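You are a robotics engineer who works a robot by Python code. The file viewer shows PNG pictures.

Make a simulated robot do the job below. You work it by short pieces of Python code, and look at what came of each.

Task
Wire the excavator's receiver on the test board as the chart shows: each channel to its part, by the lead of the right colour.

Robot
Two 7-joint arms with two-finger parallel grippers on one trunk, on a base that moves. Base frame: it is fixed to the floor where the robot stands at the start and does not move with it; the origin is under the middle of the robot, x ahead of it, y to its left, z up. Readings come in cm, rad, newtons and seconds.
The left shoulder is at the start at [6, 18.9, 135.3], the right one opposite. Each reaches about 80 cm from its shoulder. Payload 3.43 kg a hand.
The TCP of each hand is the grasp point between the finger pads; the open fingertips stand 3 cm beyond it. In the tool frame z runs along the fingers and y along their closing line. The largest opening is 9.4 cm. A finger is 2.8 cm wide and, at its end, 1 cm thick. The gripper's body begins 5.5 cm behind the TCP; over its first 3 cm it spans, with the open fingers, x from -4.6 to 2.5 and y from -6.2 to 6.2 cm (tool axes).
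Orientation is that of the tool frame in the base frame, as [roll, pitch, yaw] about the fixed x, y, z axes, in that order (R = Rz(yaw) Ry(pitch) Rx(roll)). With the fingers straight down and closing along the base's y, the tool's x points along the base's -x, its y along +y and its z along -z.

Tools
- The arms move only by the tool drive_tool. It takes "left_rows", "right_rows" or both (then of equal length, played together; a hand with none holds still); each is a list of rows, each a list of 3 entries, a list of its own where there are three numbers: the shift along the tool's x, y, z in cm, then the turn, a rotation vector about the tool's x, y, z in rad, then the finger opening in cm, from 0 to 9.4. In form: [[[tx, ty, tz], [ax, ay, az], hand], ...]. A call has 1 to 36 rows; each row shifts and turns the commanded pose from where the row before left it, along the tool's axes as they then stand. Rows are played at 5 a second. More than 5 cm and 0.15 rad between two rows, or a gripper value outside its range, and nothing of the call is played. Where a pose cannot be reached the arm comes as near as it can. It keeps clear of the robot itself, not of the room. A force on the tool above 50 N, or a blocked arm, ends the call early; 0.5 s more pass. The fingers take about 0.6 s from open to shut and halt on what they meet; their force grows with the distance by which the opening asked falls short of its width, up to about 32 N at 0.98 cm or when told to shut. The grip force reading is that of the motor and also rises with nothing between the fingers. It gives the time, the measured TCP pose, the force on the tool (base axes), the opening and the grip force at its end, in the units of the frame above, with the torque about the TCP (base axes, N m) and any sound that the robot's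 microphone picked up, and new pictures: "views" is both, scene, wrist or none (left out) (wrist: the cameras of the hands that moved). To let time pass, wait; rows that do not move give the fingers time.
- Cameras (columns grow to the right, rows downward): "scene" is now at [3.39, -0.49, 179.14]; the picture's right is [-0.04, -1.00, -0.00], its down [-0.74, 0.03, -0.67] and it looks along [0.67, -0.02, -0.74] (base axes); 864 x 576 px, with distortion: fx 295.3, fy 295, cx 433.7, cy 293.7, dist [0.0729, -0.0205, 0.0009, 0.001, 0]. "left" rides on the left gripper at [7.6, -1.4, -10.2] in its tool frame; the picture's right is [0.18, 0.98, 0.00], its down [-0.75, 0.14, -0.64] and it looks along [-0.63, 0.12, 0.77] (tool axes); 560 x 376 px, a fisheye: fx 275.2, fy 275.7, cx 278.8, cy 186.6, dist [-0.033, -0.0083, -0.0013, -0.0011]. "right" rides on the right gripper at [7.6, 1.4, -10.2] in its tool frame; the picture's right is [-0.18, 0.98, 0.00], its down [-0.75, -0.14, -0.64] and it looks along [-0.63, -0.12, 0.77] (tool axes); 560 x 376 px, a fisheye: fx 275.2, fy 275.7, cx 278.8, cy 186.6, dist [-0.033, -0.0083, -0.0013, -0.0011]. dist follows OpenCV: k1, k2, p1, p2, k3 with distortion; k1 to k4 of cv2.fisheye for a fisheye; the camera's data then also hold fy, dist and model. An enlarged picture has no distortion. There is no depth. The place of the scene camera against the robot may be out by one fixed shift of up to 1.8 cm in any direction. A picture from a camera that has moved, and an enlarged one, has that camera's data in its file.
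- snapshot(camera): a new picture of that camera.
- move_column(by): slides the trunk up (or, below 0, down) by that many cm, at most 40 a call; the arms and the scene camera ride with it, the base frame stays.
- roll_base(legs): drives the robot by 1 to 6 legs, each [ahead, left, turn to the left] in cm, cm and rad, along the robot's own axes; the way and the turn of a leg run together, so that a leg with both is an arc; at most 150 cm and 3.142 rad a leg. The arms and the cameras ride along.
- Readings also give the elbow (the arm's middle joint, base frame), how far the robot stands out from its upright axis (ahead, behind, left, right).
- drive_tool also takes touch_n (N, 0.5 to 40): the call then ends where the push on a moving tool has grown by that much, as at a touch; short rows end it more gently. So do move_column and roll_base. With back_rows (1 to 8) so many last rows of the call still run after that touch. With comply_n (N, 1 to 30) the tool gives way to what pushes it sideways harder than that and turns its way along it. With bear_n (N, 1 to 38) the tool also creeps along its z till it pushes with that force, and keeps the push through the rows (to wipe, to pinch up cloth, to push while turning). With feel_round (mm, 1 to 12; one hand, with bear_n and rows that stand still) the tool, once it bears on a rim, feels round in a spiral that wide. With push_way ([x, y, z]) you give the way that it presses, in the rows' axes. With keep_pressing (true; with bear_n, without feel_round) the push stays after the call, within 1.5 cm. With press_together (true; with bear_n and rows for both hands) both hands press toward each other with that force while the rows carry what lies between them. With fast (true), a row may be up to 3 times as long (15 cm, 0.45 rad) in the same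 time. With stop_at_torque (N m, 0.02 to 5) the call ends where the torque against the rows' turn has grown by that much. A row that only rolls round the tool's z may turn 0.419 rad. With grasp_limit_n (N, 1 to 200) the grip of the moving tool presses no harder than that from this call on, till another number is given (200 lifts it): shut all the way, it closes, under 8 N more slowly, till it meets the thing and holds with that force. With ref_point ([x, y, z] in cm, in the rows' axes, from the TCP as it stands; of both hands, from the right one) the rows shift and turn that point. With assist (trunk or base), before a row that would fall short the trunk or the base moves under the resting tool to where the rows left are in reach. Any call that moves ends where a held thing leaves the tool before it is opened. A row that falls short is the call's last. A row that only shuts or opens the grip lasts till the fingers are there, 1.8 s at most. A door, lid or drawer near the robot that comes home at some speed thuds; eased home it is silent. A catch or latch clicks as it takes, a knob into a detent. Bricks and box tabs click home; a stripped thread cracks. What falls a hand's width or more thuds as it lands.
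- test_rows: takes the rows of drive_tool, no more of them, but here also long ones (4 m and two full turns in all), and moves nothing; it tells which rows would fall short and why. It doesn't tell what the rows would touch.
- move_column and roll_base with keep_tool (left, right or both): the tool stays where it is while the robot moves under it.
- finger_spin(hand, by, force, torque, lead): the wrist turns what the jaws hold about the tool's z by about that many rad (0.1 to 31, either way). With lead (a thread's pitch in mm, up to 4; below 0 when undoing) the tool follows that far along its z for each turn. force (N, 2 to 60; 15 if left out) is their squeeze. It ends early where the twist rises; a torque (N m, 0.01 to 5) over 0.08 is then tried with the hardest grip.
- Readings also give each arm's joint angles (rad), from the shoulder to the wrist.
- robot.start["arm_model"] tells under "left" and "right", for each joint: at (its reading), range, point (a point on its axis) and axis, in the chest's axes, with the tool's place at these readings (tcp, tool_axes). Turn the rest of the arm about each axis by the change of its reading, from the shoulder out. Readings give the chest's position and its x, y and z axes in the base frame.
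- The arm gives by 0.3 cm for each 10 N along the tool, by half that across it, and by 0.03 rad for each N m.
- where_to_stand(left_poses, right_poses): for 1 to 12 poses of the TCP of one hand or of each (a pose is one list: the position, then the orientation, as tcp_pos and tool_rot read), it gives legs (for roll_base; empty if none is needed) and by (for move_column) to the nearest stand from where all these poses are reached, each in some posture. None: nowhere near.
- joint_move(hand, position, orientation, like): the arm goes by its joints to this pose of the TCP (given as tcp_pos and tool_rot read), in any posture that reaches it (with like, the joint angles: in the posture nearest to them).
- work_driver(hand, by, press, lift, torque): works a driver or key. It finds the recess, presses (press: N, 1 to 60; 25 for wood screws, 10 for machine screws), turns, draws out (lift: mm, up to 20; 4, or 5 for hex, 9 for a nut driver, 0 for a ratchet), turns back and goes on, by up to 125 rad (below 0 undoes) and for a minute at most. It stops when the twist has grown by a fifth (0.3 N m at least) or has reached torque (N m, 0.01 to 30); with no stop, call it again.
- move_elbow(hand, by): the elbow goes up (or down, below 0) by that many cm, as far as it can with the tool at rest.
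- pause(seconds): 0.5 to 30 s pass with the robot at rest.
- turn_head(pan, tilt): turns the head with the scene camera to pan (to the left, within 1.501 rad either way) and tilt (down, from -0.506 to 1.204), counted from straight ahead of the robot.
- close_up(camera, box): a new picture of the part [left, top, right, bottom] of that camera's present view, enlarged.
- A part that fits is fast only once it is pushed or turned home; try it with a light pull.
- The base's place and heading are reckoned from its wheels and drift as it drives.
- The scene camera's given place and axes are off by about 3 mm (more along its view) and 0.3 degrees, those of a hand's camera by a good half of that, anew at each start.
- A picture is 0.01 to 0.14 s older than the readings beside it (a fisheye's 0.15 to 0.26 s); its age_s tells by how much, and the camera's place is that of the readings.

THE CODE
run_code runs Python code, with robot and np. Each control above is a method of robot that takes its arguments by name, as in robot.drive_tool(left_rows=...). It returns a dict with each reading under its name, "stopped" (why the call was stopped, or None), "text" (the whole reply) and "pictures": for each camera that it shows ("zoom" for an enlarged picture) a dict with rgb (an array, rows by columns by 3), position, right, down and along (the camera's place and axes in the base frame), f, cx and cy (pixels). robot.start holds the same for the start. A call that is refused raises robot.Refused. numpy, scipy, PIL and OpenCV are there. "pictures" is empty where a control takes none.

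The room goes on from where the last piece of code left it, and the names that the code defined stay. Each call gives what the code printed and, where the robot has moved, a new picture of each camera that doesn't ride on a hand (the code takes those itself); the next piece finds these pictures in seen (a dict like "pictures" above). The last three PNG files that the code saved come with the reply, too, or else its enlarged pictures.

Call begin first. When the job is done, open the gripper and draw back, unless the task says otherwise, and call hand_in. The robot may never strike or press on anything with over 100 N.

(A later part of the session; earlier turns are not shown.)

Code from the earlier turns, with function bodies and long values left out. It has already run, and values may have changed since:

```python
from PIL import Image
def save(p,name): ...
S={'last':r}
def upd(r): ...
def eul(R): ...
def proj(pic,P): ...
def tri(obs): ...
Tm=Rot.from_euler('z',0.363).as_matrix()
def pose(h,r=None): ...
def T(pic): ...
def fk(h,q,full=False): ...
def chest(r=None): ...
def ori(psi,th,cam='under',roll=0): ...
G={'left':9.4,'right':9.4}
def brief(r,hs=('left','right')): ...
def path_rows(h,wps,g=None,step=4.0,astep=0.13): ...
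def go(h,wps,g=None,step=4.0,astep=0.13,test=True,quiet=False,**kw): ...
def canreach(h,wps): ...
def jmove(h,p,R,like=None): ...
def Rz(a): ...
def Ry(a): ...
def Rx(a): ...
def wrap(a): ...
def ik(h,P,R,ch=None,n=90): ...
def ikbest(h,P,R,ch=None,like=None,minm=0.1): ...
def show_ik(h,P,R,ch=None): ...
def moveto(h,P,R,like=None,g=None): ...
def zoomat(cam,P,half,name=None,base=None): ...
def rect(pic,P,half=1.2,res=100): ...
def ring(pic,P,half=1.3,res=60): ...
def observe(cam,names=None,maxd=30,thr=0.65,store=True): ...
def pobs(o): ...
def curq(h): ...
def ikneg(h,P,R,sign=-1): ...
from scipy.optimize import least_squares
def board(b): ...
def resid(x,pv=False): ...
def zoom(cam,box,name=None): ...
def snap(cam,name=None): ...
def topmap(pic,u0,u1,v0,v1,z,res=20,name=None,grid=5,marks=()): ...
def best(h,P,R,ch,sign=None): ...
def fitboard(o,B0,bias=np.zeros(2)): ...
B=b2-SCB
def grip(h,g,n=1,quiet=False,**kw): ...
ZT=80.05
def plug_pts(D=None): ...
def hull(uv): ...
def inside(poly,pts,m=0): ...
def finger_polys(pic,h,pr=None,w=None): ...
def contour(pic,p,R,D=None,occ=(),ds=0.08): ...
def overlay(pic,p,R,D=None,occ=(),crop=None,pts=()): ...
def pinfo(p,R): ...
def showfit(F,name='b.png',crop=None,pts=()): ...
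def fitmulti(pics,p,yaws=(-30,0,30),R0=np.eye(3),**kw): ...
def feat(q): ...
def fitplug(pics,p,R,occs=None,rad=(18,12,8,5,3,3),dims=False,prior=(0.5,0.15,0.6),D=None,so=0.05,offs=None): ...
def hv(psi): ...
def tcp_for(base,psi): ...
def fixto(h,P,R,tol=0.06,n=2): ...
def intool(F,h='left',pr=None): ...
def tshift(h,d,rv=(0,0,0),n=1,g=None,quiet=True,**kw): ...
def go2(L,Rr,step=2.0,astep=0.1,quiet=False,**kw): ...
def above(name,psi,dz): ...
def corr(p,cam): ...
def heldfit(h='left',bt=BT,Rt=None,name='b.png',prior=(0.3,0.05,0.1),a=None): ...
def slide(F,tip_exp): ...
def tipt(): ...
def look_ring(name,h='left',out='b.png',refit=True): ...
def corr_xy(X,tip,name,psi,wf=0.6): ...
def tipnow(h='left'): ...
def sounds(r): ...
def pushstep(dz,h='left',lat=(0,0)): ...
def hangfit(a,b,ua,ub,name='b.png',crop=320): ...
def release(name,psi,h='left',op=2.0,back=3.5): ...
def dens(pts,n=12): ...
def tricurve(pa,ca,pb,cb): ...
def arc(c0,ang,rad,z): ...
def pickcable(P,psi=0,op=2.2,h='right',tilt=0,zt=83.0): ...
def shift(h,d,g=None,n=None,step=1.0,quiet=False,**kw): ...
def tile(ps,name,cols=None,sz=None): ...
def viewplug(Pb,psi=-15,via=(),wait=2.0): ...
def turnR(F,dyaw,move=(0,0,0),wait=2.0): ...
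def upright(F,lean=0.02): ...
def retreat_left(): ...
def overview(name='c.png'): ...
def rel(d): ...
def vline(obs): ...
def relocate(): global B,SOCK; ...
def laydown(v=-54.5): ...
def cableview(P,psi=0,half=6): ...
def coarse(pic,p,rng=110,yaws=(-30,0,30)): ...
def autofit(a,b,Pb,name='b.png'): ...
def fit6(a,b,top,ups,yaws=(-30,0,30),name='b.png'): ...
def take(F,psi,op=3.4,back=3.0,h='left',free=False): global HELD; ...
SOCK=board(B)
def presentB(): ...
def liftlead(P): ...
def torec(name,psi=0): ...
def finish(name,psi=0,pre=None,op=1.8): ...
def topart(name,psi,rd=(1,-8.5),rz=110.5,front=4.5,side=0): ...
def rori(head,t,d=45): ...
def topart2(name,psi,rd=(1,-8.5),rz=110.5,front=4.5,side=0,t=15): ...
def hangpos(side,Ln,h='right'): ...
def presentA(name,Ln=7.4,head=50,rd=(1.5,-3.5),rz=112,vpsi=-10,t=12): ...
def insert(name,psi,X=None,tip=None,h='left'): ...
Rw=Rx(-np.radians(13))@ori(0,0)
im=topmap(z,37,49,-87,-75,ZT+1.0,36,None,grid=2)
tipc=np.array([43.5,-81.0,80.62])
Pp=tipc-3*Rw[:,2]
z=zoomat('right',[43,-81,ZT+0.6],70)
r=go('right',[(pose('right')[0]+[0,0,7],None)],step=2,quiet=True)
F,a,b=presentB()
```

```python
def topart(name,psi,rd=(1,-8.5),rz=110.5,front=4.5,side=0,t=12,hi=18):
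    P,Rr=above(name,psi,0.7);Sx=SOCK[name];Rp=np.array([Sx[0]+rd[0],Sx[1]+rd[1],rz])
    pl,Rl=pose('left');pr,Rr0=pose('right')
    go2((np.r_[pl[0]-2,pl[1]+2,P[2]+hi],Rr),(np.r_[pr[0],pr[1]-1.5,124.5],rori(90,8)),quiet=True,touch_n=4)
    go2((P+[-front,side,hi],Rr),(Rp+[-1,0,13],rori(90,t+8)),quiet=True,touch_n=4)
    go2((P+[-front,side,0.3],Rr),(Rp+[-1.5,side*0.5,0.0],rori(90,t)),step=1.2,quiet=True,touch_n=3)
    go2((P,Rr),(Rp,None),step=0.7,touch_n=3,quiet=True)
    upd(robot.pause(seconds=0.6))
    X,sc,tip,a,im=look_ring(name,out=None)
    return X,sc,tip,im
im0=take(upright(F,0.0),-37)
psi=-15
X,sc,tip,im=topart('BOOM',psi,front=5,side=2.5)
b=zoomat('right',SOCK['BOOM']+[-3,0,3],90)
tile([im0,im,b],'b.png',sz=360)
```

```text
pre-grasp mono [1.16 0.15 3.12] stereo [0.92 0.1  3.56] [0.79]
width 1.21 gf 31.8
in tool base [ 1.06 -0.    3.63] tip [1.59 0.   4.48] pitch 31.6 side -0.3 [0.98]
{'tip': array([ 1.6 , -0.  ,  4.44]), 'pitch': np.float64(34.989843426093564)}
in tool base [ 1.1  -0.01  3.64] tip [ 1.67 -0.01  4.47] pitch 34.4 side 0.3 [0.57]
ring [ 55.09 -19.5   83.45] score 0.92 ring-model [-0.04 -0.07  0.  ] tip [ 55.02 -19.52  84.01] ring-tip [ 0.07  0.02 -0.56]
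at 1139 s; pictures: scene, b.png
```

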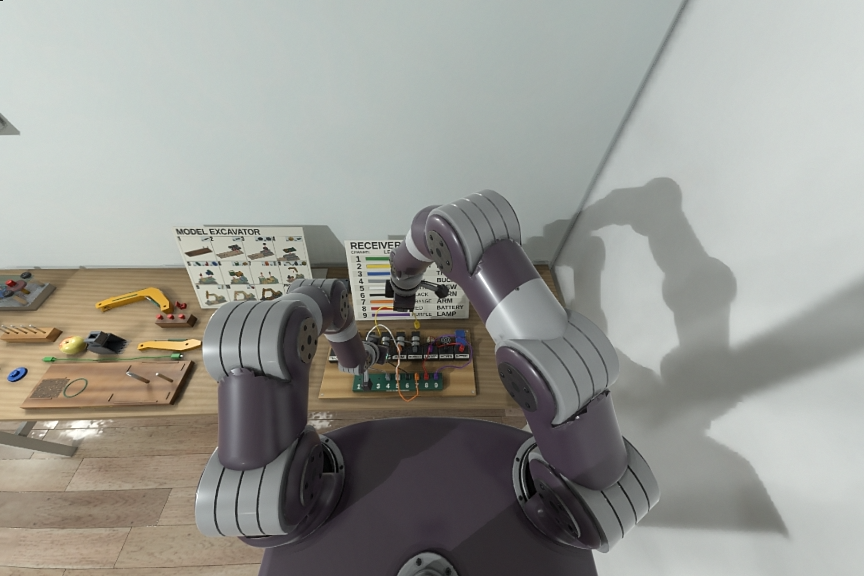

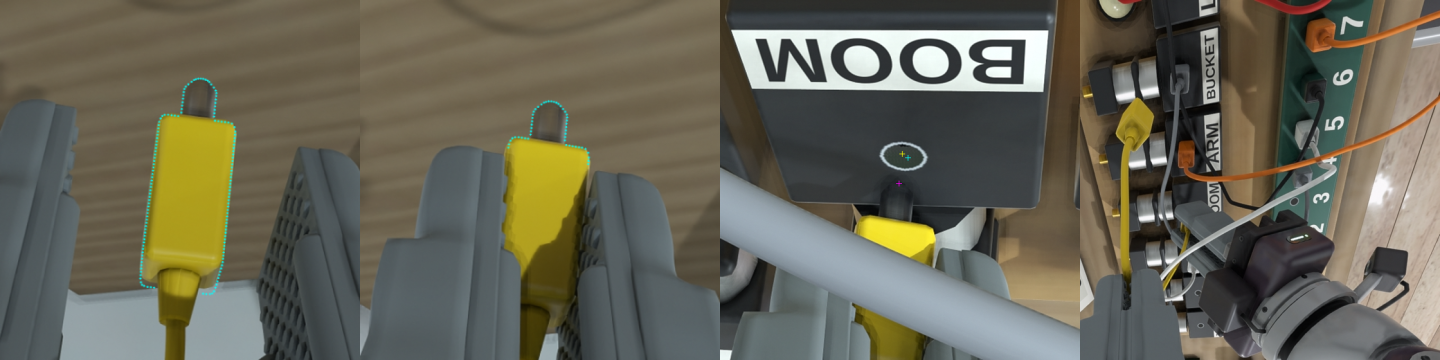

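```python
ok,ims=insert('BOOM',psi,X,tip)
if ok:
    a=release('BOOM',psi,back=3.2);tile(ims+[a],'a.png',sz=300)
    r=shift('left',[-2,2,1],step=0.7,touch_n=3,quiet=True)
    F,a,b=presentA('BOOM',rd=(2.5,-4.5),rz=111.5)
```

```text
ring [ 55.1  -19.45  83.45] score 0.90 ring-model [-0.03 -0.01  0.  ] tip [ 55.22 -19.42  83.92] ring-tip [-0.13 -0.03 -0.47]
  depth:force 0.02:-0.4 | 0.04:2.0 | 0.09:3.2 | 0.26:5.0 | 0.47:7.8 | 0.65:7.0 | 0.85:6.9 ['heard: snap'] | 0.89:13.0 | 0.98:17.9 lateral [-1.7   1.91]
BOOM HOME
t=1160.5 stopped=stopped in row 10 (left hand): the force on the tool changed by as much as was asked; the commanded pose now lies on the row's line, as far along as the tool got
 left p=[ 45.59 -16.06  97.03] z=[ 0.55 -0.15 -0.82] x=[-0.79  0.21 -0.57] F=[-0.44 -1.44 -0.1 ] w=1.95 gf=0.1 q=[ 0.18  0.44  1.37  1.57 -0.34 -0.83 -0.13]
 !! stopped in row 10 (left hand): the force on the tool changed by as much as was asked; the commanded pose now lies on the row's line, as far along as the tool got
t=1164.6 stopped=None
 left p=[ 48.76 -24.79 102.38] z=[ 0.56 -0.1  -0.82] x=[-0.81  0.15 -0.57] F=[-0.55 -0.33  0.1 ] w=5.97 gf=0.1 q=[-0.3   0.27  1.25  1.69  0.13 -0.67  0.01]
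tri [ 55.72 -25.94  99.94] [0.054, 0.054] | base [ 55.58 -25.93  97.48] up [0.01 0.02 1.  ] tilt 1.2 yaw 8.8 [0.91, 0.55] [0.1  0.05 0.13]
at 1166 s; pictures: scene, a.png, b.png
```

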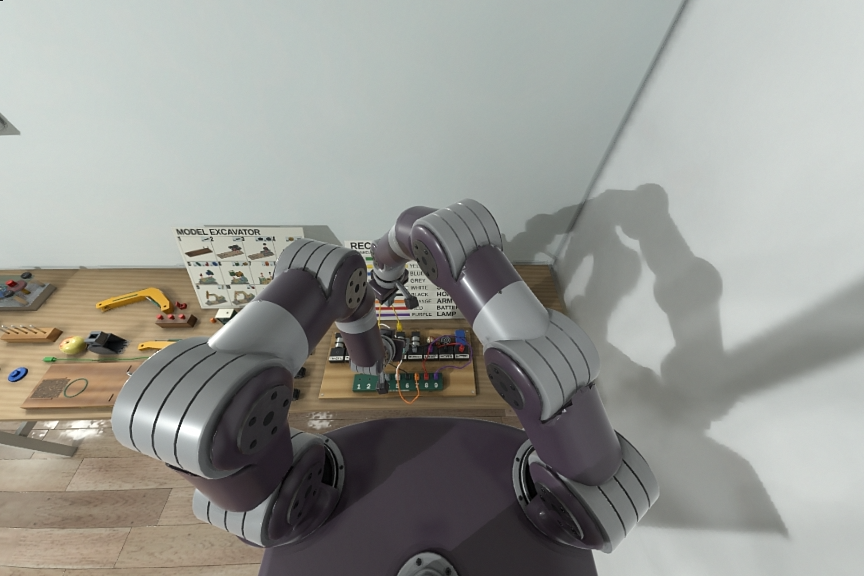

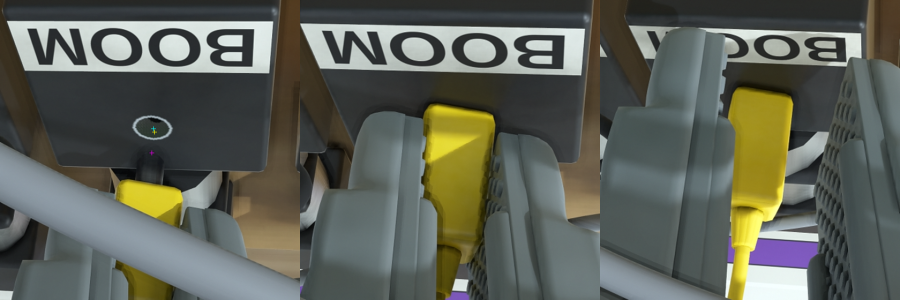

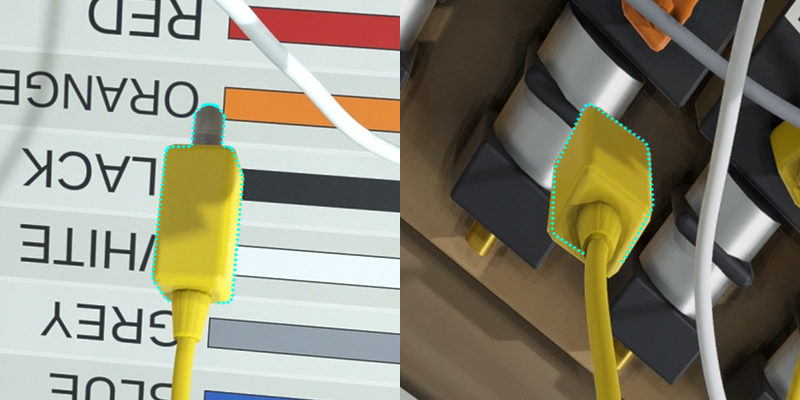

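```python
hl=snap('left');b2=zoomat('right',[48,-20,88],110)
s=snap('scene');c=proj(s,[48,-22,90])[0];z=zoom('scene',[c[0]-55,c[1]-45,c[0]+55,c[1]+45])
tile([hl,b2],'a.png',sz=520);save(z,'c.png')
r=upd(robot.pause(seconds=1));print(r['left_force'],r['left_torque'],r['right_force'])
```

```text
[0.5, 0.2, 0.2] [0.02, -0.03, 0.01] [-0.8, 0.9, 0.4]
at 1167 s; pictures: scene, a.png, c.png
```

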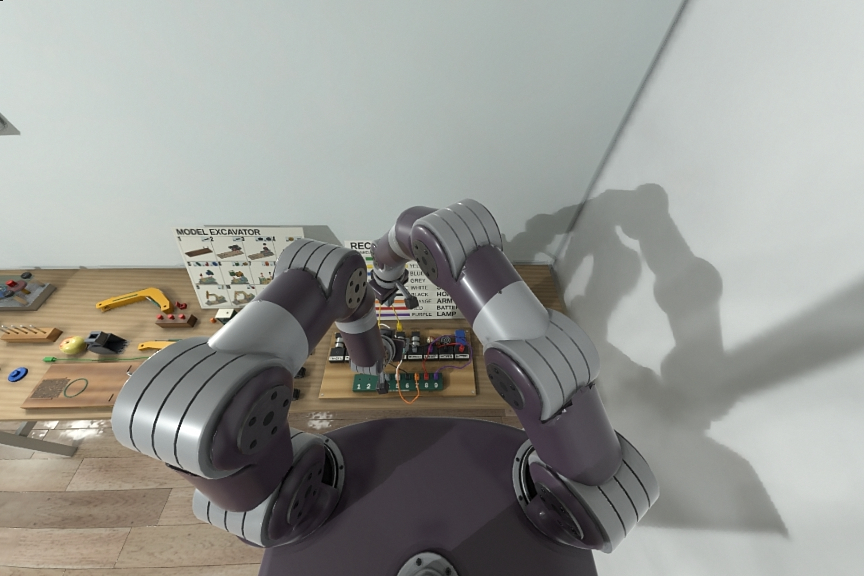

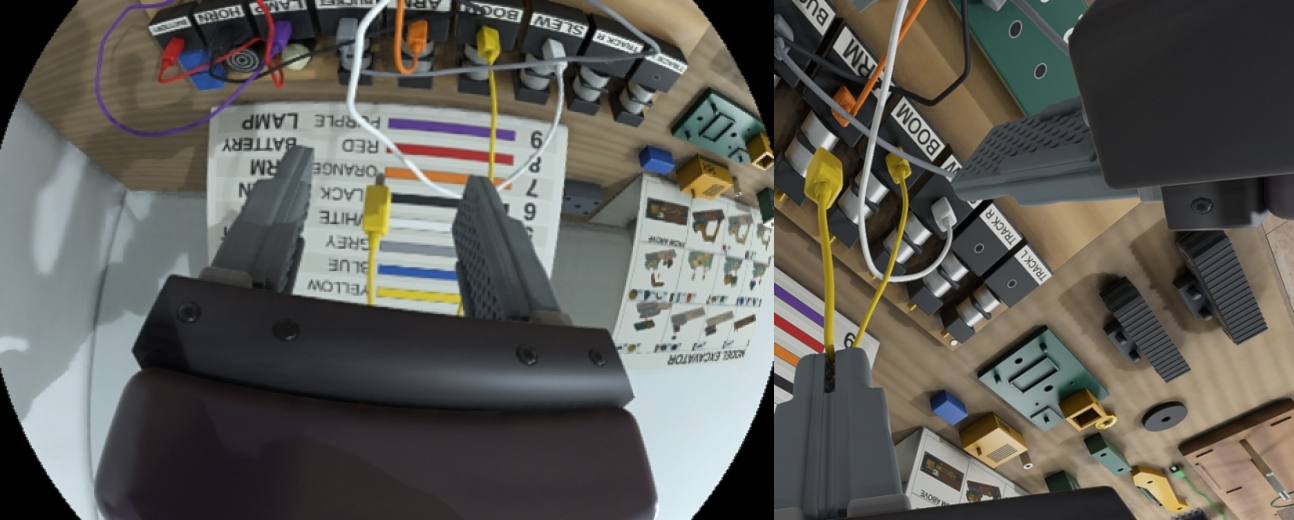

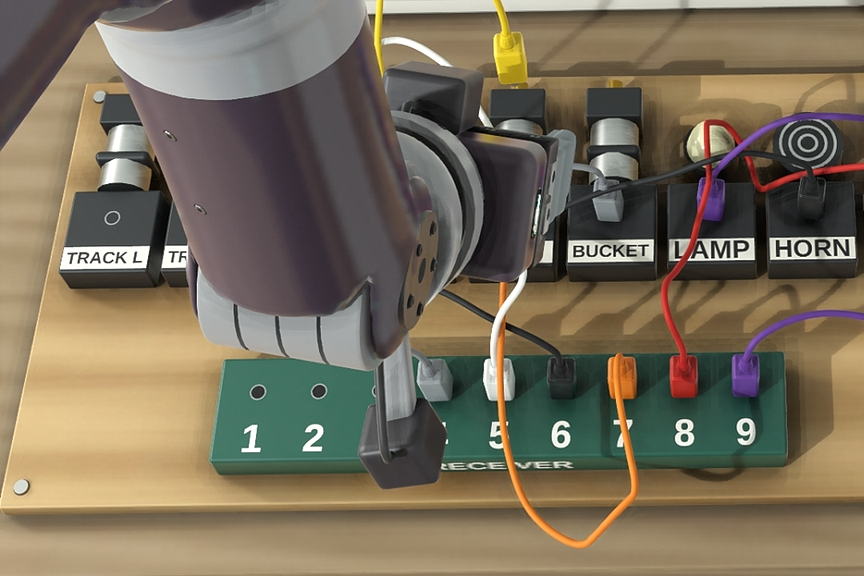

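```python
def go(h,wps,g=None,step=4.0,astep=0.13,test=True,quiet=False,**kw):
    rows=path_rows(h,wps,g,step,astep)
    if test:
        tr=rows if len(rows)<=36 else path_rows(h,wps,g,40,1.0)
        t=robot.test_rows(**{h+'_rows':tr})['text']
        if 'every row is in reach' not in t:
            print('NOT MOVED:',t); raise RuntimeError('reach')
    if g is not None: G[h]=g
    for i in range(0,len(rows),36):
        r=upd(robot.drive_tool(**{h+'_rows':rows[i:i+36]},**kw))
        if r['stopped']: break
    if not quiet or r['stopped']: brief(r,(h,))
    if r['stopped']: raise RuntimeError('stopped')
    return r
_go2=go2
def go2(*a,**k):
    r=_go2(*a,**k)
    if r['stopped']: raise RuntimeError('stopped')
    return r
def torec(name,psi=0):
    pl,Rl=pose('left');pr,Rr0=pose('right');d=np.array([-3,0,0.0])
    go2((pl+d,None),(pr+d,None),quiet=True,touch_n=4)
    grip('right',2.5,n=2,quiet=True)
    p=pose('right')[0]
    go('right',[(p+[1,-1,4],None),([57,min(p[1]-12,-45),118],ori(20,0)),([56,-56,116],ori(0,0))],step=2,quiet=True,touch_n=4)
    P,Rr=above(name,psi,0.7)
    go('left',[(P+[-1.5,0,12],Rr),(P+[-3.2,0,4],Rr),(P+[-2.8,0,0.2],Rr),(P,Rr)],step=1.0,touch_n=4,quiet=True)
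    upd(robot.pause(seconds=0.6))
    X,sc,tip,a,im=look_ring(name,out=None)
    return X,sc,tip,im
def retreat_left():
    p,R=pose('left')
    go('left',[([max(p[0]-0.5,40.5),p[1]+1,94],ori(-10,35)),([43,max(p[1]+10,-14),103],ori(-35,35))],step=1.5,touch_n=4,quiet=True)
    go('left',[([46,6,106],ori(-60,35))],g=7,step=3,quiet=True)
im0=take(upright(F,0.02),6)
finish('r2',0,im0)
```

```text
pre-grasp mono [ 0.95 -0.09  3.79] stereo [ 0.81 -0.02  3.79] [0.89]
width 1.19 gf 32.1
in tool base [ 1.05 -0.02  3.65] tip [1.66 0.01 4.44] pitch 38.0 side -1.4 [0.61]
{'tip': array([1.66, 0.01, 4.45]), 'pitch': np.float64(35.60355830876801)}
in tool base [0.97 0.   3.61] tip [ 1.54 -0.    4.43] pitch 34.3 side 0.3 [0.89]
ring [ 45.68 -15.68  83.45] score 0.93 ring-model [-0.02  0.01  0.  ] tip [ 45.69 -15.33  84.19] ring-tip [-0.02 -0.35 -0.74]
ring [ 45.78 -15.74  83.45] score 0.92 ring-model [ 0.08 -0.05  0.  ] tip [ 45.89 -15.81  84.03] ring-tip [-0.11  0.06 -0.58]
  depth:force 0.09:1.6 | 0.31:2.9 | 0.44:6.4 | 0.58:7.0 | 0.85:6.8 ['heard: snap'] | 0.99:9.3 | 1.00:15.3 lateral [-1.24  0.9 ]
r2 HOME
at 1229 s; pictures: scene, b.png, c.png
```

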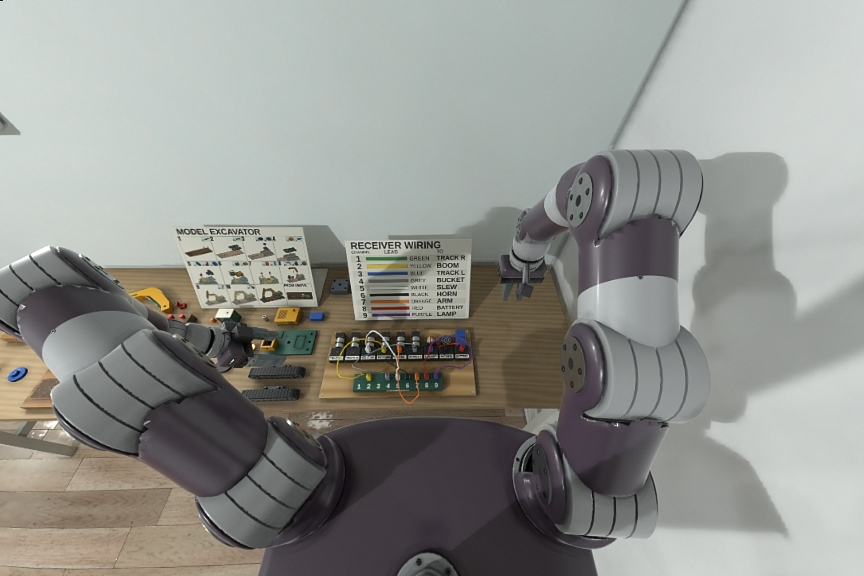

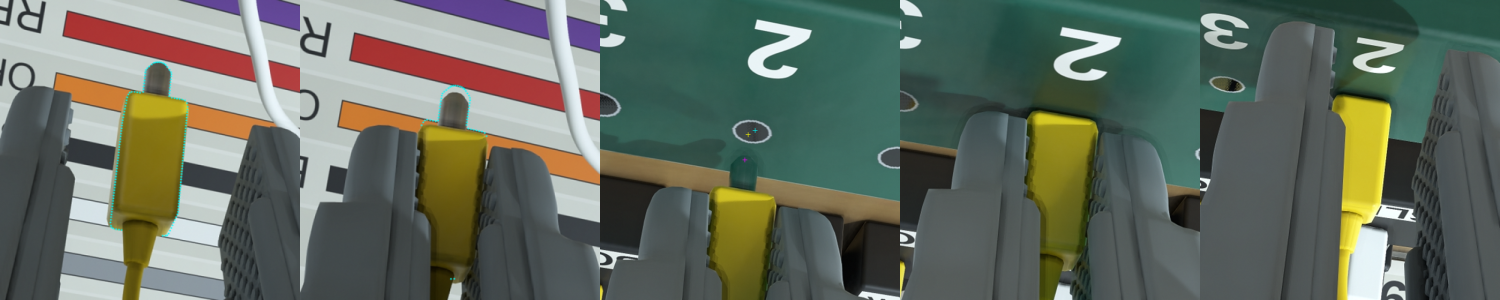

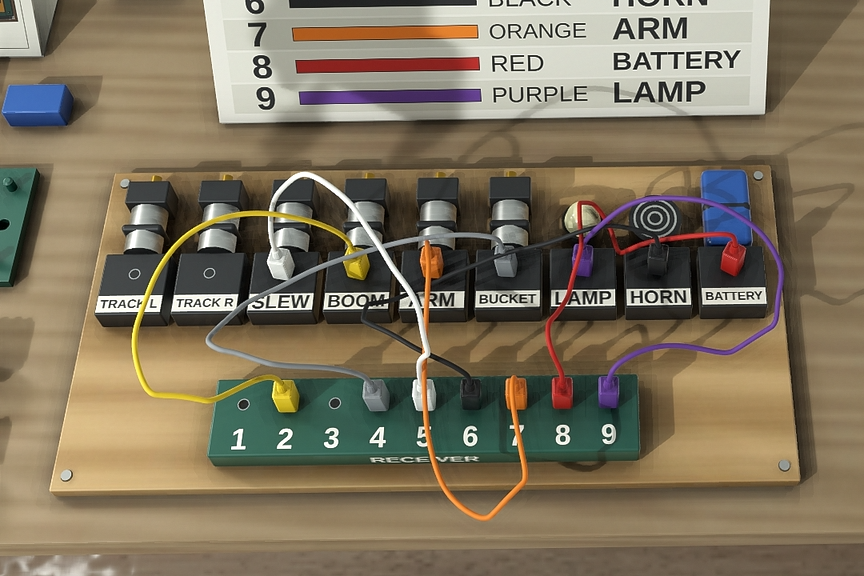

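```python
r=go('left',[(rel([34,34,112]),ori(-20,35))],step=3,quiet=True)
r=go('right',[(rel([34,-30,116]),ori(0,0))],step=3,quiet=True)
r=upd(robot.roll_base(legs=[[0,108,0]]));print(r['stopped'],chest())
s=snap('scene');c=proj(s,[54,74,80])[0];print(c)
zg=zoom('scene',[c[0]-110,c[1]-65,c[0]+110,c[1]+55],'a.png')
topmap(zg,40,72,46,102,ZT+0.2,18,'b.png',grid=4);
```

```text
None (array([ 10.77,  71.96, 133.67]), array([[ 1.  ,  0.02,  0.  ],
       [-0.02,  1.  ,  0.  ],
       [-0.  , -0.  ,  1.  ]]))
[423.8  359.97]
at 1238 s; pictures: scene, a.png, b.png
```

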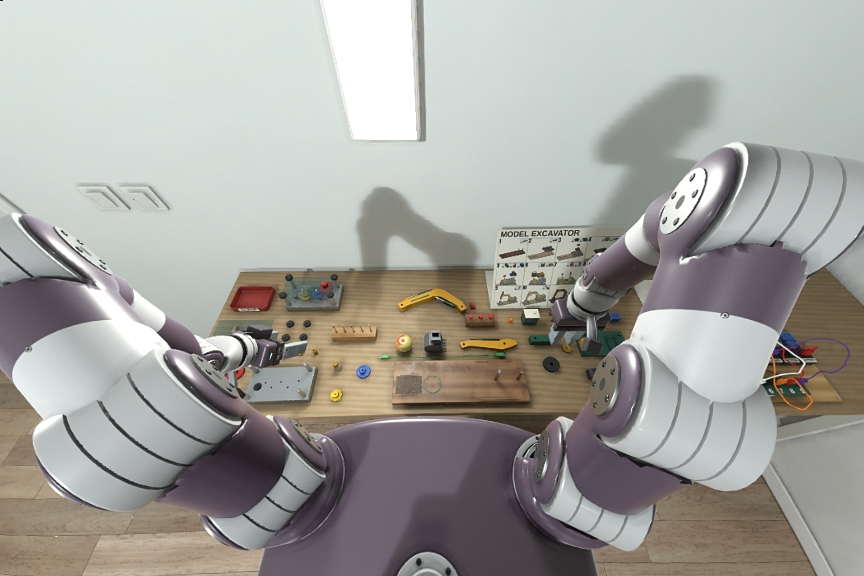

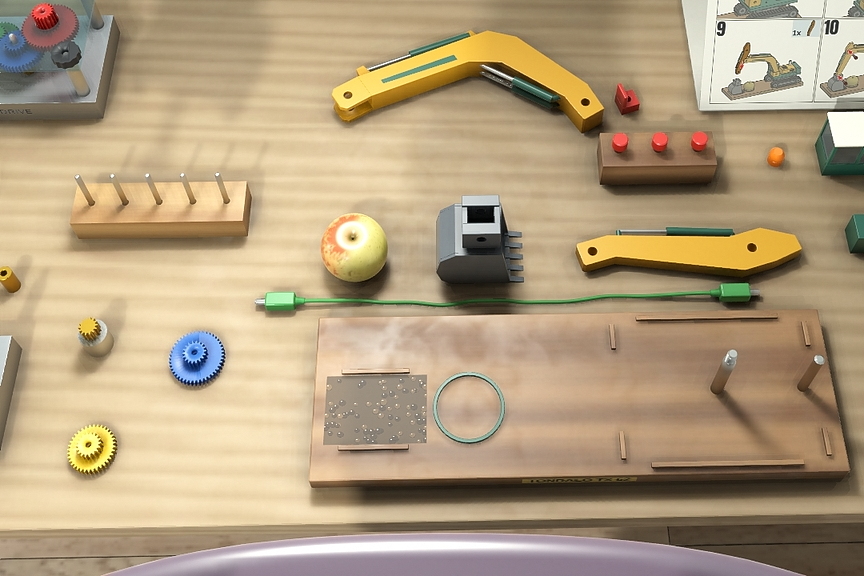

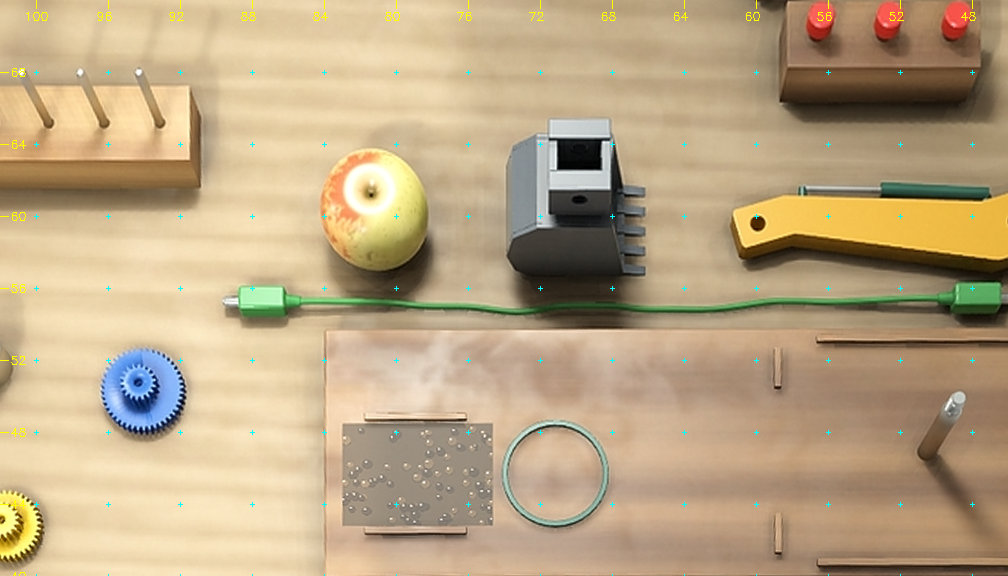

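```python
r=upd(robot.move_column(by=128-chest()[0][2]))
r=go('right',[([54,54,102],ori(60,0)),([55.2,61,92],ori(90,0))],g=5,step=3,quiet=True)
z=zoomat('right',[55.2,59.5,ZT],90)
im=topmap(z,50,61,54,66,ZT+0.15,40,None,grid=1)
print(z['position']);tile([z,im],'b.png',sz=440)
```

```text
[ 53.89  53.68 102.23]
at 1243 s; pictures: scene, b.png
```

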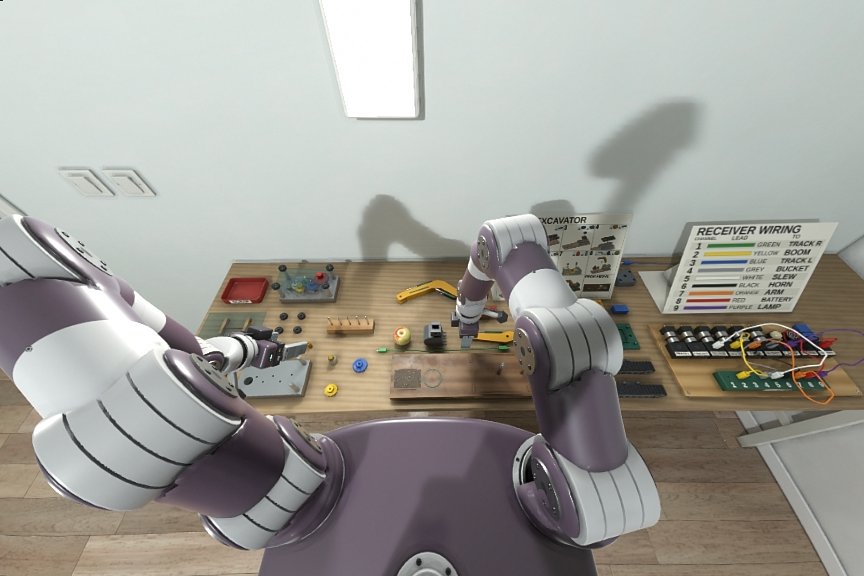

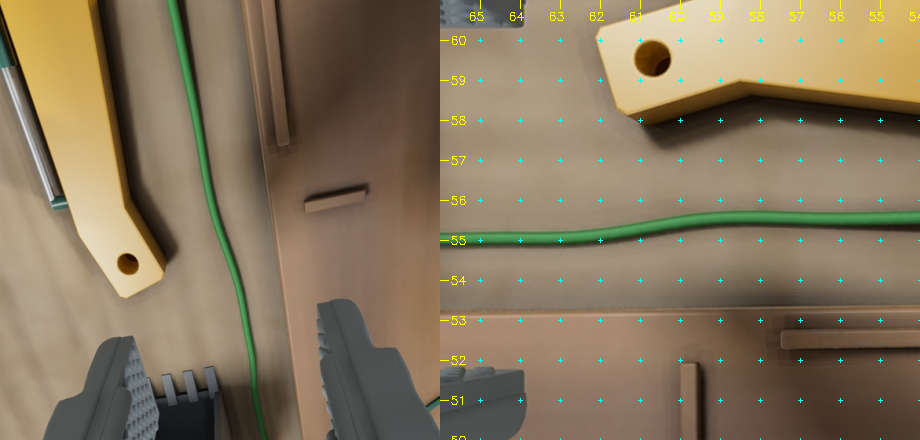

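```python
a0,b0=pickcable([55.52,59.3],90,op=1.5)
r=go('right',[([55.4,62,93],None),([55.3,66,100],None),([55.2,72,105],None),([55.2,79,111],None),([55,82,117],rori(90,8))],step=1.0,touch_n=4)
r=upd(robot.move_column(by=134-chest()[0][2]))
r=upd(robot.pause(seconds=1.5))
s=snap('scene');c=proj(s,[54,74,84])[0]
zg2=zoom('scene',[c[0]-110,c[1]-65,c[0]+110,c[1]+55])
tile([a0,b0,zg2],'b.png',sz=400)
```

```text
['stopped in row 7 (right hand): the force on the tool changed by as muc']
touch z 83.01 width 0.19
width 0.19
t=1266.2 stopped=None
 right p=[ 54.89  82.04 116.88] z=[ 0.1   0.1  -0.99] x=[ 0.01 -1.   -0.1 ] F=[-0.88  0.23 -0.4 ] w=0.19 gf=32.5 q=[-0.66  0.55  0.21  1.47  0.03  0.78 -0.96]
at 1269 s; pictures: scene, b.png
```

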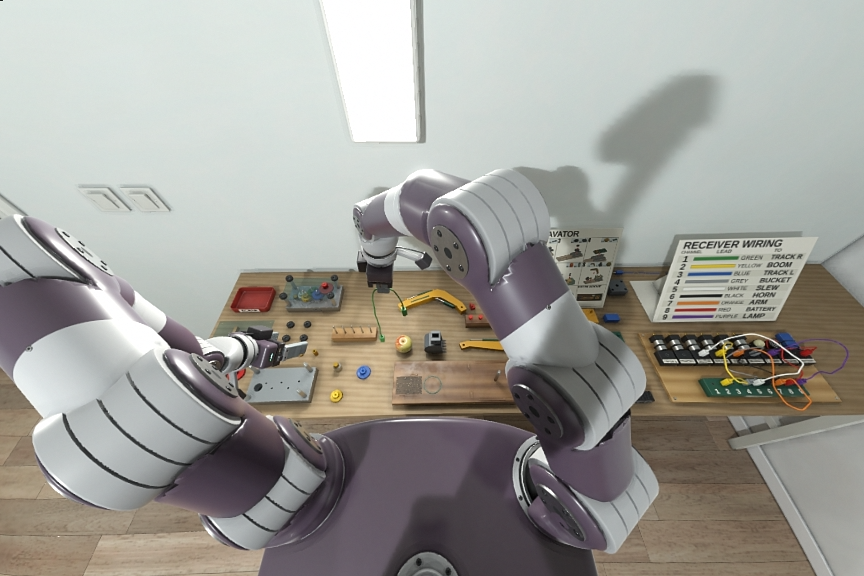

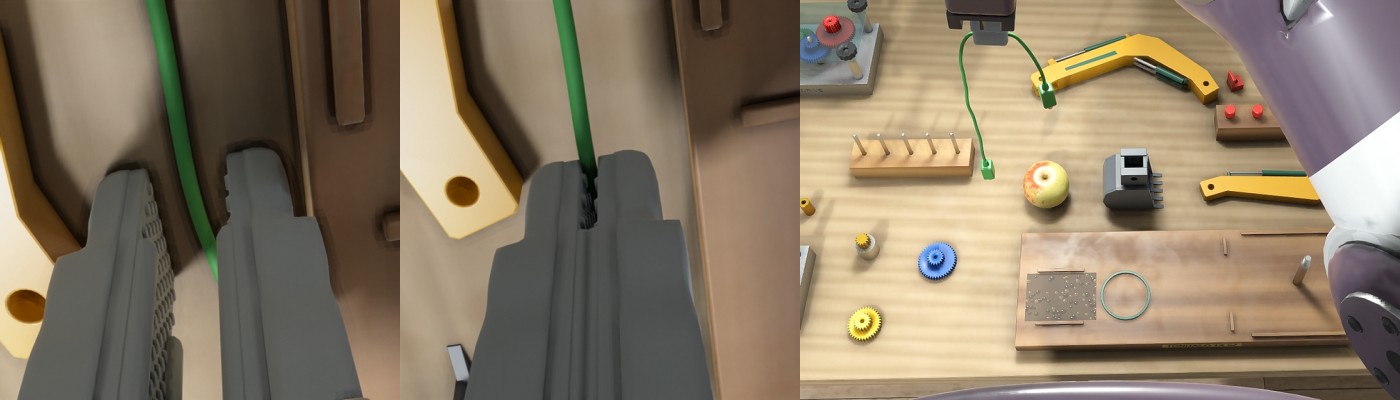

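```python
def base_to(u,v):
    c,C=chest();yaw=np.arctan2(C[1,0],C[0,0]);d=Rz(-yaw)[:2,:2]@(np.array([u,v])-c[:2])
    r=upd(robot.roll_base(legs=[[float(d[0]),float(d[1]),0]]))
    if r['stopped']: print(r['stopped']);raise RuntimeError('base stopped')
    c,C=chest();yaw=np.arctan2(C[1,0],C[0,0])
    if abs(yaw)>0.012: r=upd(robot.roll_base(legs=[[0,0,float(-yaw)]]))
    c,C=chest();print('base',c,'yaw %.3f'%np.arctan2(C[1,0],C[0,0]))
base_to(9.5,-9)
r=upd(robot.pause(seconds=2))
brief(r)
s=snap('scene');z=overview('a.png')
im=topmap(z,40,64,-44,4,SOCK['r1'][2],18,'b.png',grid=0,marks=list(SOCK.values()));
```

```text
base [  8.75  -7.54 134.21] yaw -0.012
t=1276.2 stopped=None
 left p=[ 43.09  26.86 112.05] z=[ 0.54 -0.2  -0.82] x=[-0.77  0.28 -0.58] F=[ 1.15  0.21 -0.3 ] w=7.03 gf=0.1 q=[ 0.87  0.25  0.74  2.03 -1.37 -0.58  0.21]
 right p=[ 52.87   2.85 122.76] z=[ 0.1   0.1  -0.99] x=[ 0.01 -1.   -0.1 ] F=[ 0.19 -0.07 -1.2 ] w=0.19 gf=31.8 q=[-0.66  0.55  0.2   1.48  0.02  0.77 -0.95]
at 1276 s; pictures: scene, a.png, b.png
```

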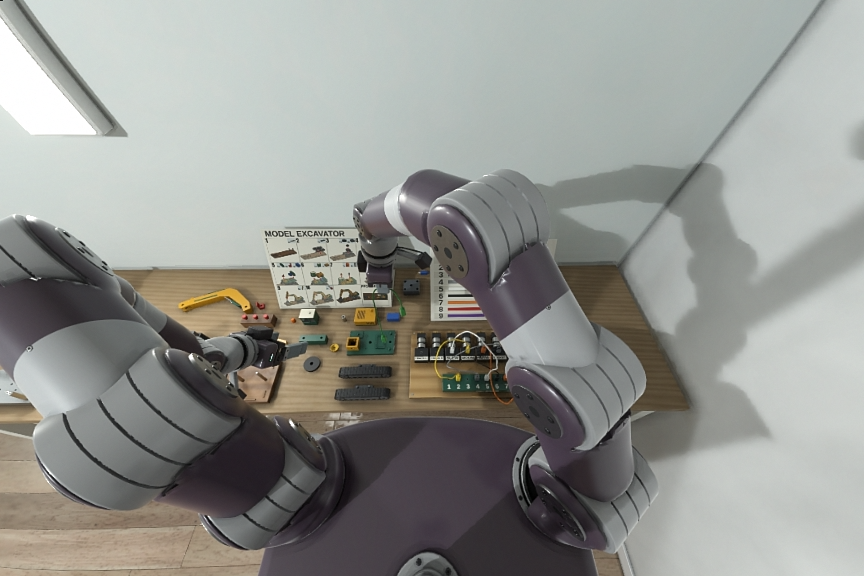

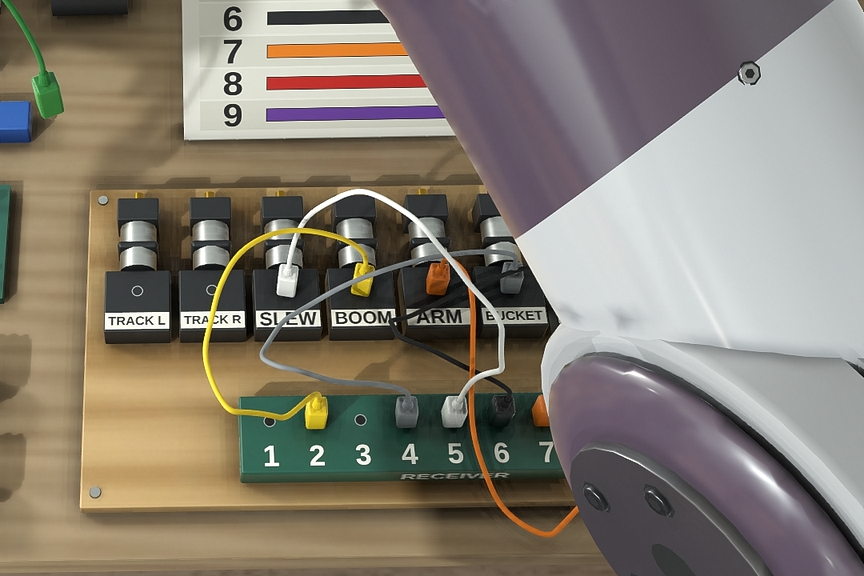

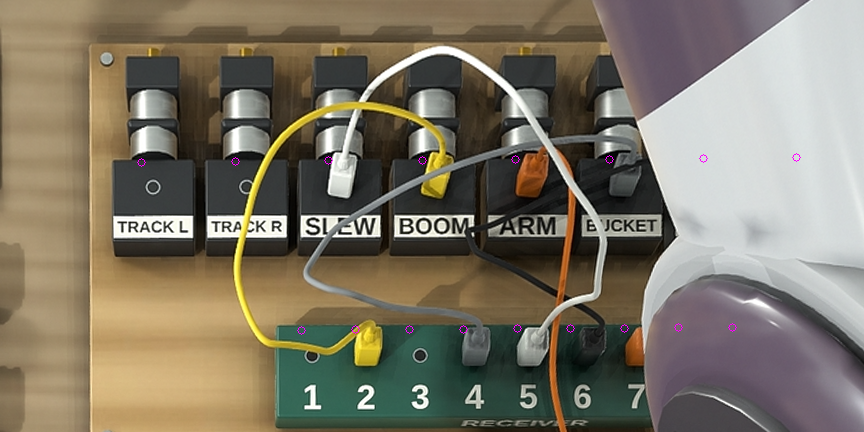

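```python
def relocate(names,d0=(0,0),lookpose=None):
    global B,SOCK
    B[0]+=d0[0];B[1]+=d0[1];SOCK=board(B)
    o=observe('scene',names,store=False,thr=0.6);pobs(o)
    if len(o)>=2:
        d=np.mean([v[0]-SOCK[k] for k,v in o.items()],0);B[:2]+=d[:2];SOCK=board(B)
    ds=[]
    for P,Rr in lookpose or []:
        go('left',[(P,Rr)],g=9.4,step=3,quiet=True);upd(robot.pause(seconds=0.6))
        o=observe('left',names,store=False,thr=0.7,maxd=35);pobs(o);ds+=[(k,v) for k,v in o.items()]
    if ds:
        def f(x):
            b=B.copy();b[[0,1,3]]+=x;D=board(b)
            return np.r_[np.concatenate([(v[0]-D[k])[:2] for k,v in ds]),x[2]*10]
        x=least_squares(f,np.zeros(3)).x;B[[0,1,3]]+=x;SOCK=board(B);print('refined by',np.round(x,4).tolist(),'B',B[:4])
free=['r1','r3','TRACK L','TRACK R']
relocate(free,(-1.4,-0.6),[([42,2,100],ori(-45,22)),([43,-6,100],ori(-20,18))])
```

```text
{'r1': ([-0.04, -0.02], 0.73), 'r3': ([-0.05, -0.03], 0.93), 'TRACK L': ([-0.02, -0.05], 0.92), 'TRACK R': ([-0.04, -0.06], 0.79)}
{'r1': ([0.23, 0.01], 0.94), 'TRACK L': ([0.24, 0.03], 0.96)}
{'r1': ([0.21, -0.08], 0.96), 'r3': ([0.22, -0.08], 0.94), 'TRACK L': ([0.22, -0.05], 0.97), 'TRACK R': ([0.22, -0.07], 0.94)}
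refined by [0.2306, -0.0417, 0.0005] B [ 44.55 -25.38  83.45   0.01]
at 1281 s; pictures: scene, 1611_zoom.png, 1612_zoom.png, 1613_zoom.png
```

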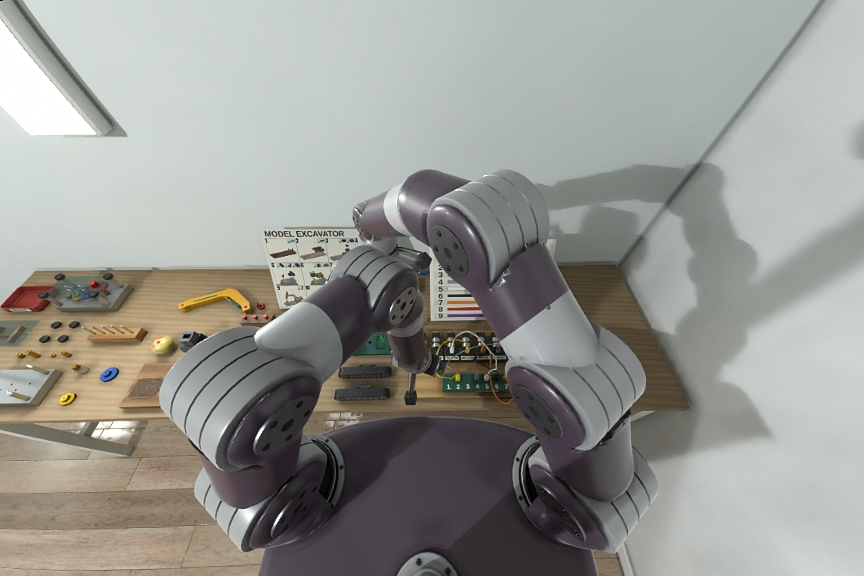

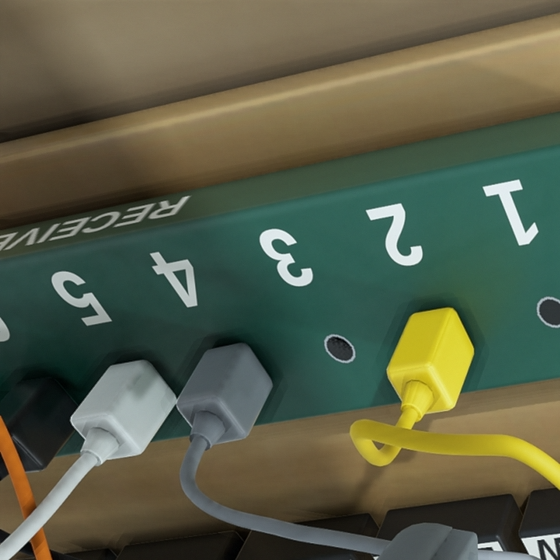

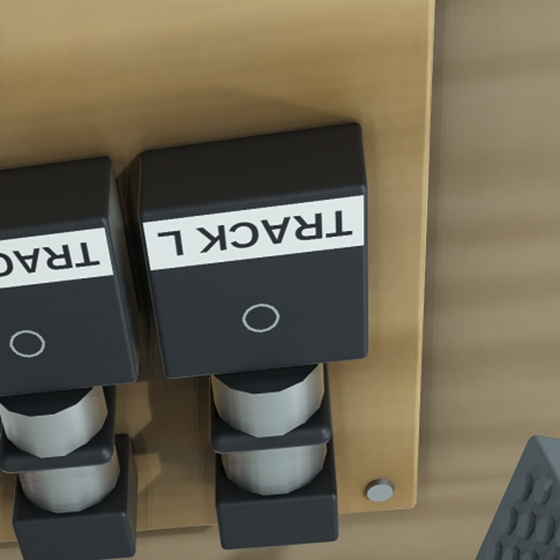

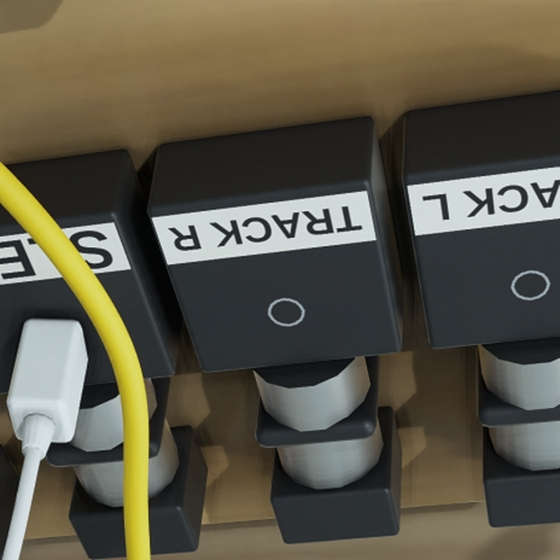

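```python
r=go('left',[([43,4,102],ori(-20,35))],g=6,quiet=True)
r=go('right',[([54.5,1.5,122.5],rori(90,8))],step=0.5,quiet=True)
Pb=hangpos(-1,24.8)
a,b=viewplug(Pb,-15)
F=autofit(a,b,Pb)
```

```text
t=1285.2 stopped=None
 left p=[47.72  7.46 97.34] z=[ 0.55 -0.15 -0.82] x=[-0.79  0.22 -0.57] F=[-0.84  0.32 -0.2 ] w=5.99 gf=0.0 q=[-0.02  0.41  1.38  1.48 -0.2  -0.72 -0.05]
tri [54.89  5.67 95.14] [0.056, 0.056] | base [54.89  5.62 92.6 ] up [-0.    0.01  1.  ] tilt 0.7 yaw 7.3 [0.93, 0.76] [0.02 0.07 0.04]
at 1287 s; pictures: scene, b.png
```

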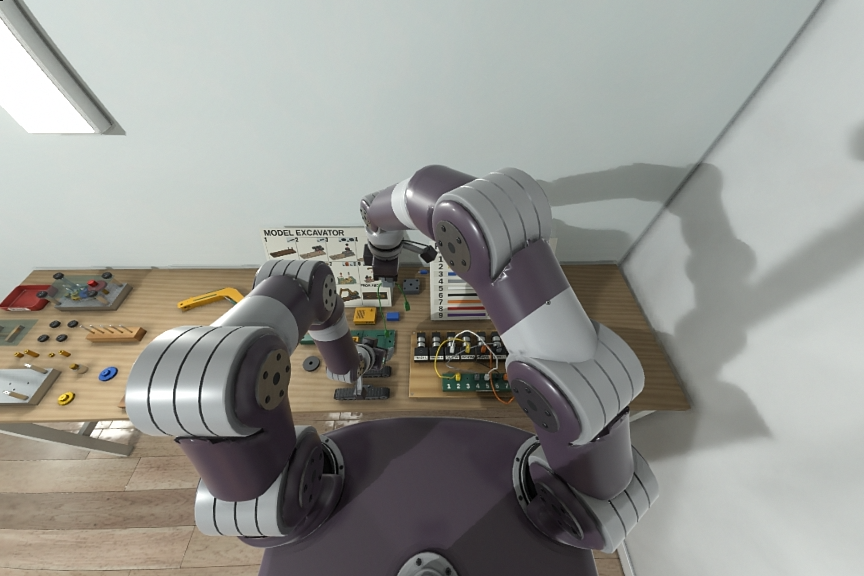

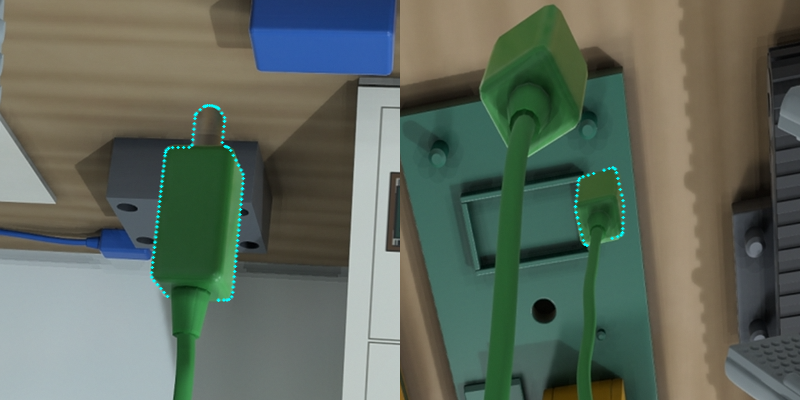

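```python
im0=take(upright(F,0.01),5)
psi=-15;name='TRACK R'
P,Rr=above(name,psi,0.7);Sx=SOCK[name]
r=go2((P+[-4.5,8,5],Rr),([57,0,114],rori(90,8)),quiet=True,touch_n=4)
r=go2((P+[-4.5,6,0.3],Rr),([57,-2,111],None),step=1.2,quiet=True,touch_n=4)
r=go2((P+[-2,1,0.2],Rr),([57.5,-4,110.7],None),step=0.8,quiet=True,touch_n=4)
r=go2((P,Rr),([58,-5,110.5],None),step=0.7,quiet=True,touch_n=4)
r=upd(robot.pause(seconds=0.6))
X,sc,tip,a,im=look_ring(name,out=None)
b=zoomat('right',Sx+[-3,0,3],90)
tile([im0,im,b],'b.png',sz=360)
```

```text
pre-grasp mono [ 0.91 -0.23  3.55] stereo [0.87 0.04 3.62] [0.85]
width 1.18 gf 32.5
in tool base [ 1.03 -0.    3.62] tip [ 1.56 -0.01  4.47] pitch 31.7 side 0.5 [0.9]
{'tip': array([ 1.57, -0.02,  4.43]), 'pitch': np.float64(34.87279518570869)}
in tool base [1.04 0.   3.62] tip [1.57 0.01 4.47] pitch 32.0 side -0.4 [0.76]
ring [53.68 -9.69 83.45] score 0.92 ring-model [-0.16  0.02  0.  ] tip [53.82 -9.7  84.11] ring-tip [-0.14  0.01 -0.67]
at 1305 s; pictures: scene, b.png
```

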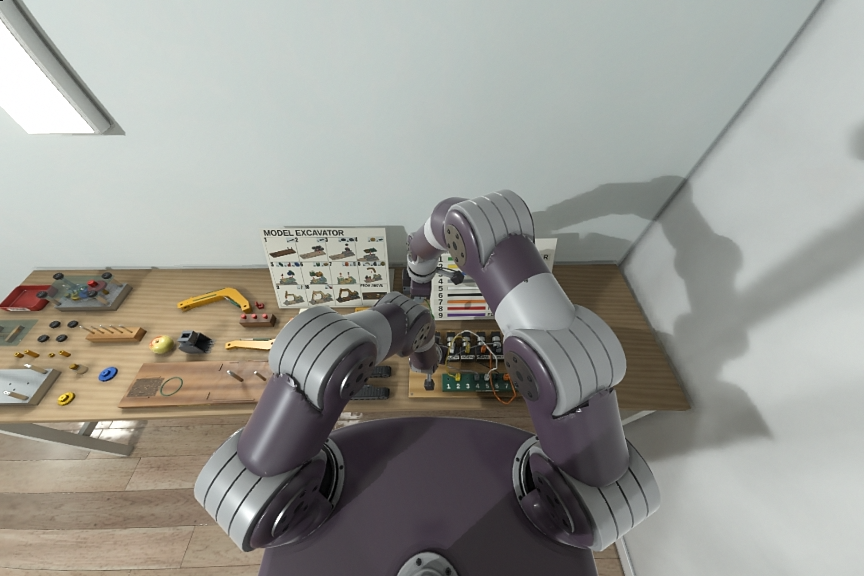

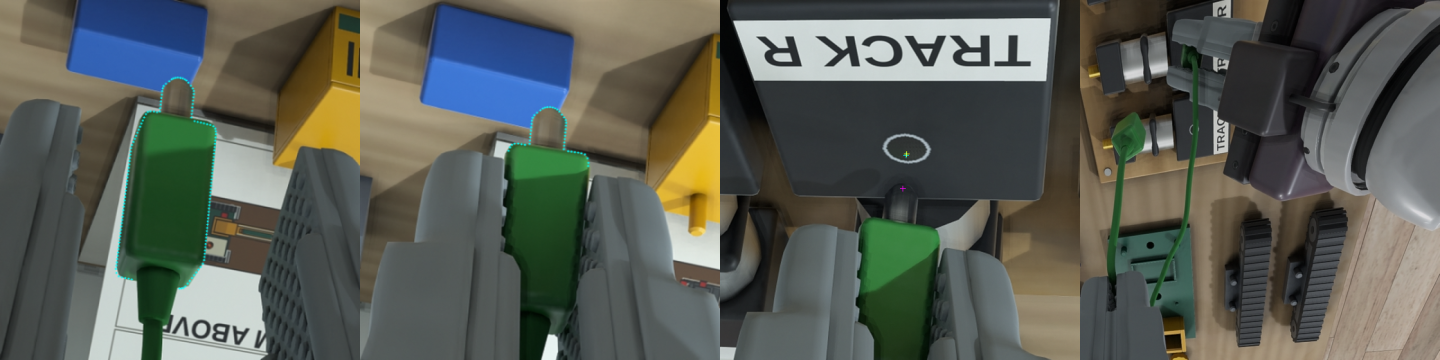

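```python
ok,ims=insert(name,psi,X,tip)
if ok:
    a=release(name,psi,back=3.2);tile(ims+[a],'a.png',sz=300)
    p=pose('left')[0]
    r=go('left',[(p+[-2,5,1],None),(p+[-6,7,8],None),([41,-4,103],ori(-10,35))],step=1.2,touch_n=4,quiet=True)
    r=go('right',[([55,-9,112.3],rori(70,6)),([52.5,-11,112.4],rori(35,5))],step=0.7,astep=0.07,touch_n=3.5,quiet=True)
    Pb=hangpos(1,7.4);print(Pb)
    a,b=viewplug(Pb,-15,wait=1.5)
    F=autofit(a,b,Pb)
```

```text
ring [53.75 -9.75 83.45] score 0.93 ring-model [-0.09 -0.04  0.  ] tip [53.76 -9.71 84.04] ring-tip [-0.01 -0.04 -0.59]
  depth:force 0.01:0.5 | 0.09:1.9 | 0.24:3.8 | 0.44:6.8 | 0.42:8.5 | 0.92:7.1 ['heard: snap'] | 0.95:9.8 | 0.95:15.0 | 0.95:17.4 lateral [-2.16  2.07]
TRACK R HOME
[ 49.83 -12.65  99.32]
t=1336.5 stopped=None
 left p=[ 42.94 -10.68 103.94] z=[ 0.56 -0.14 -0.82] x=[-0.79  0.21 -0.57] F=[ 0.53 -0.31  1.1 ] w=5.97 gf=0.1 q=[-0.84  0.27  1.17  1.66  0.64 -0.58 -0.06]
tri [ 49.69 -12.87 101.18] [0.005, 0.005] | base [ 49.54 -12.86  98.65] up [0.06 0.01 1.  ] tilt 3.6 yaw -37.9 [0.85, 0.64] [0.06 0.02 0.11]
at 1338 s; pictures: scene, a.png, b.png
```

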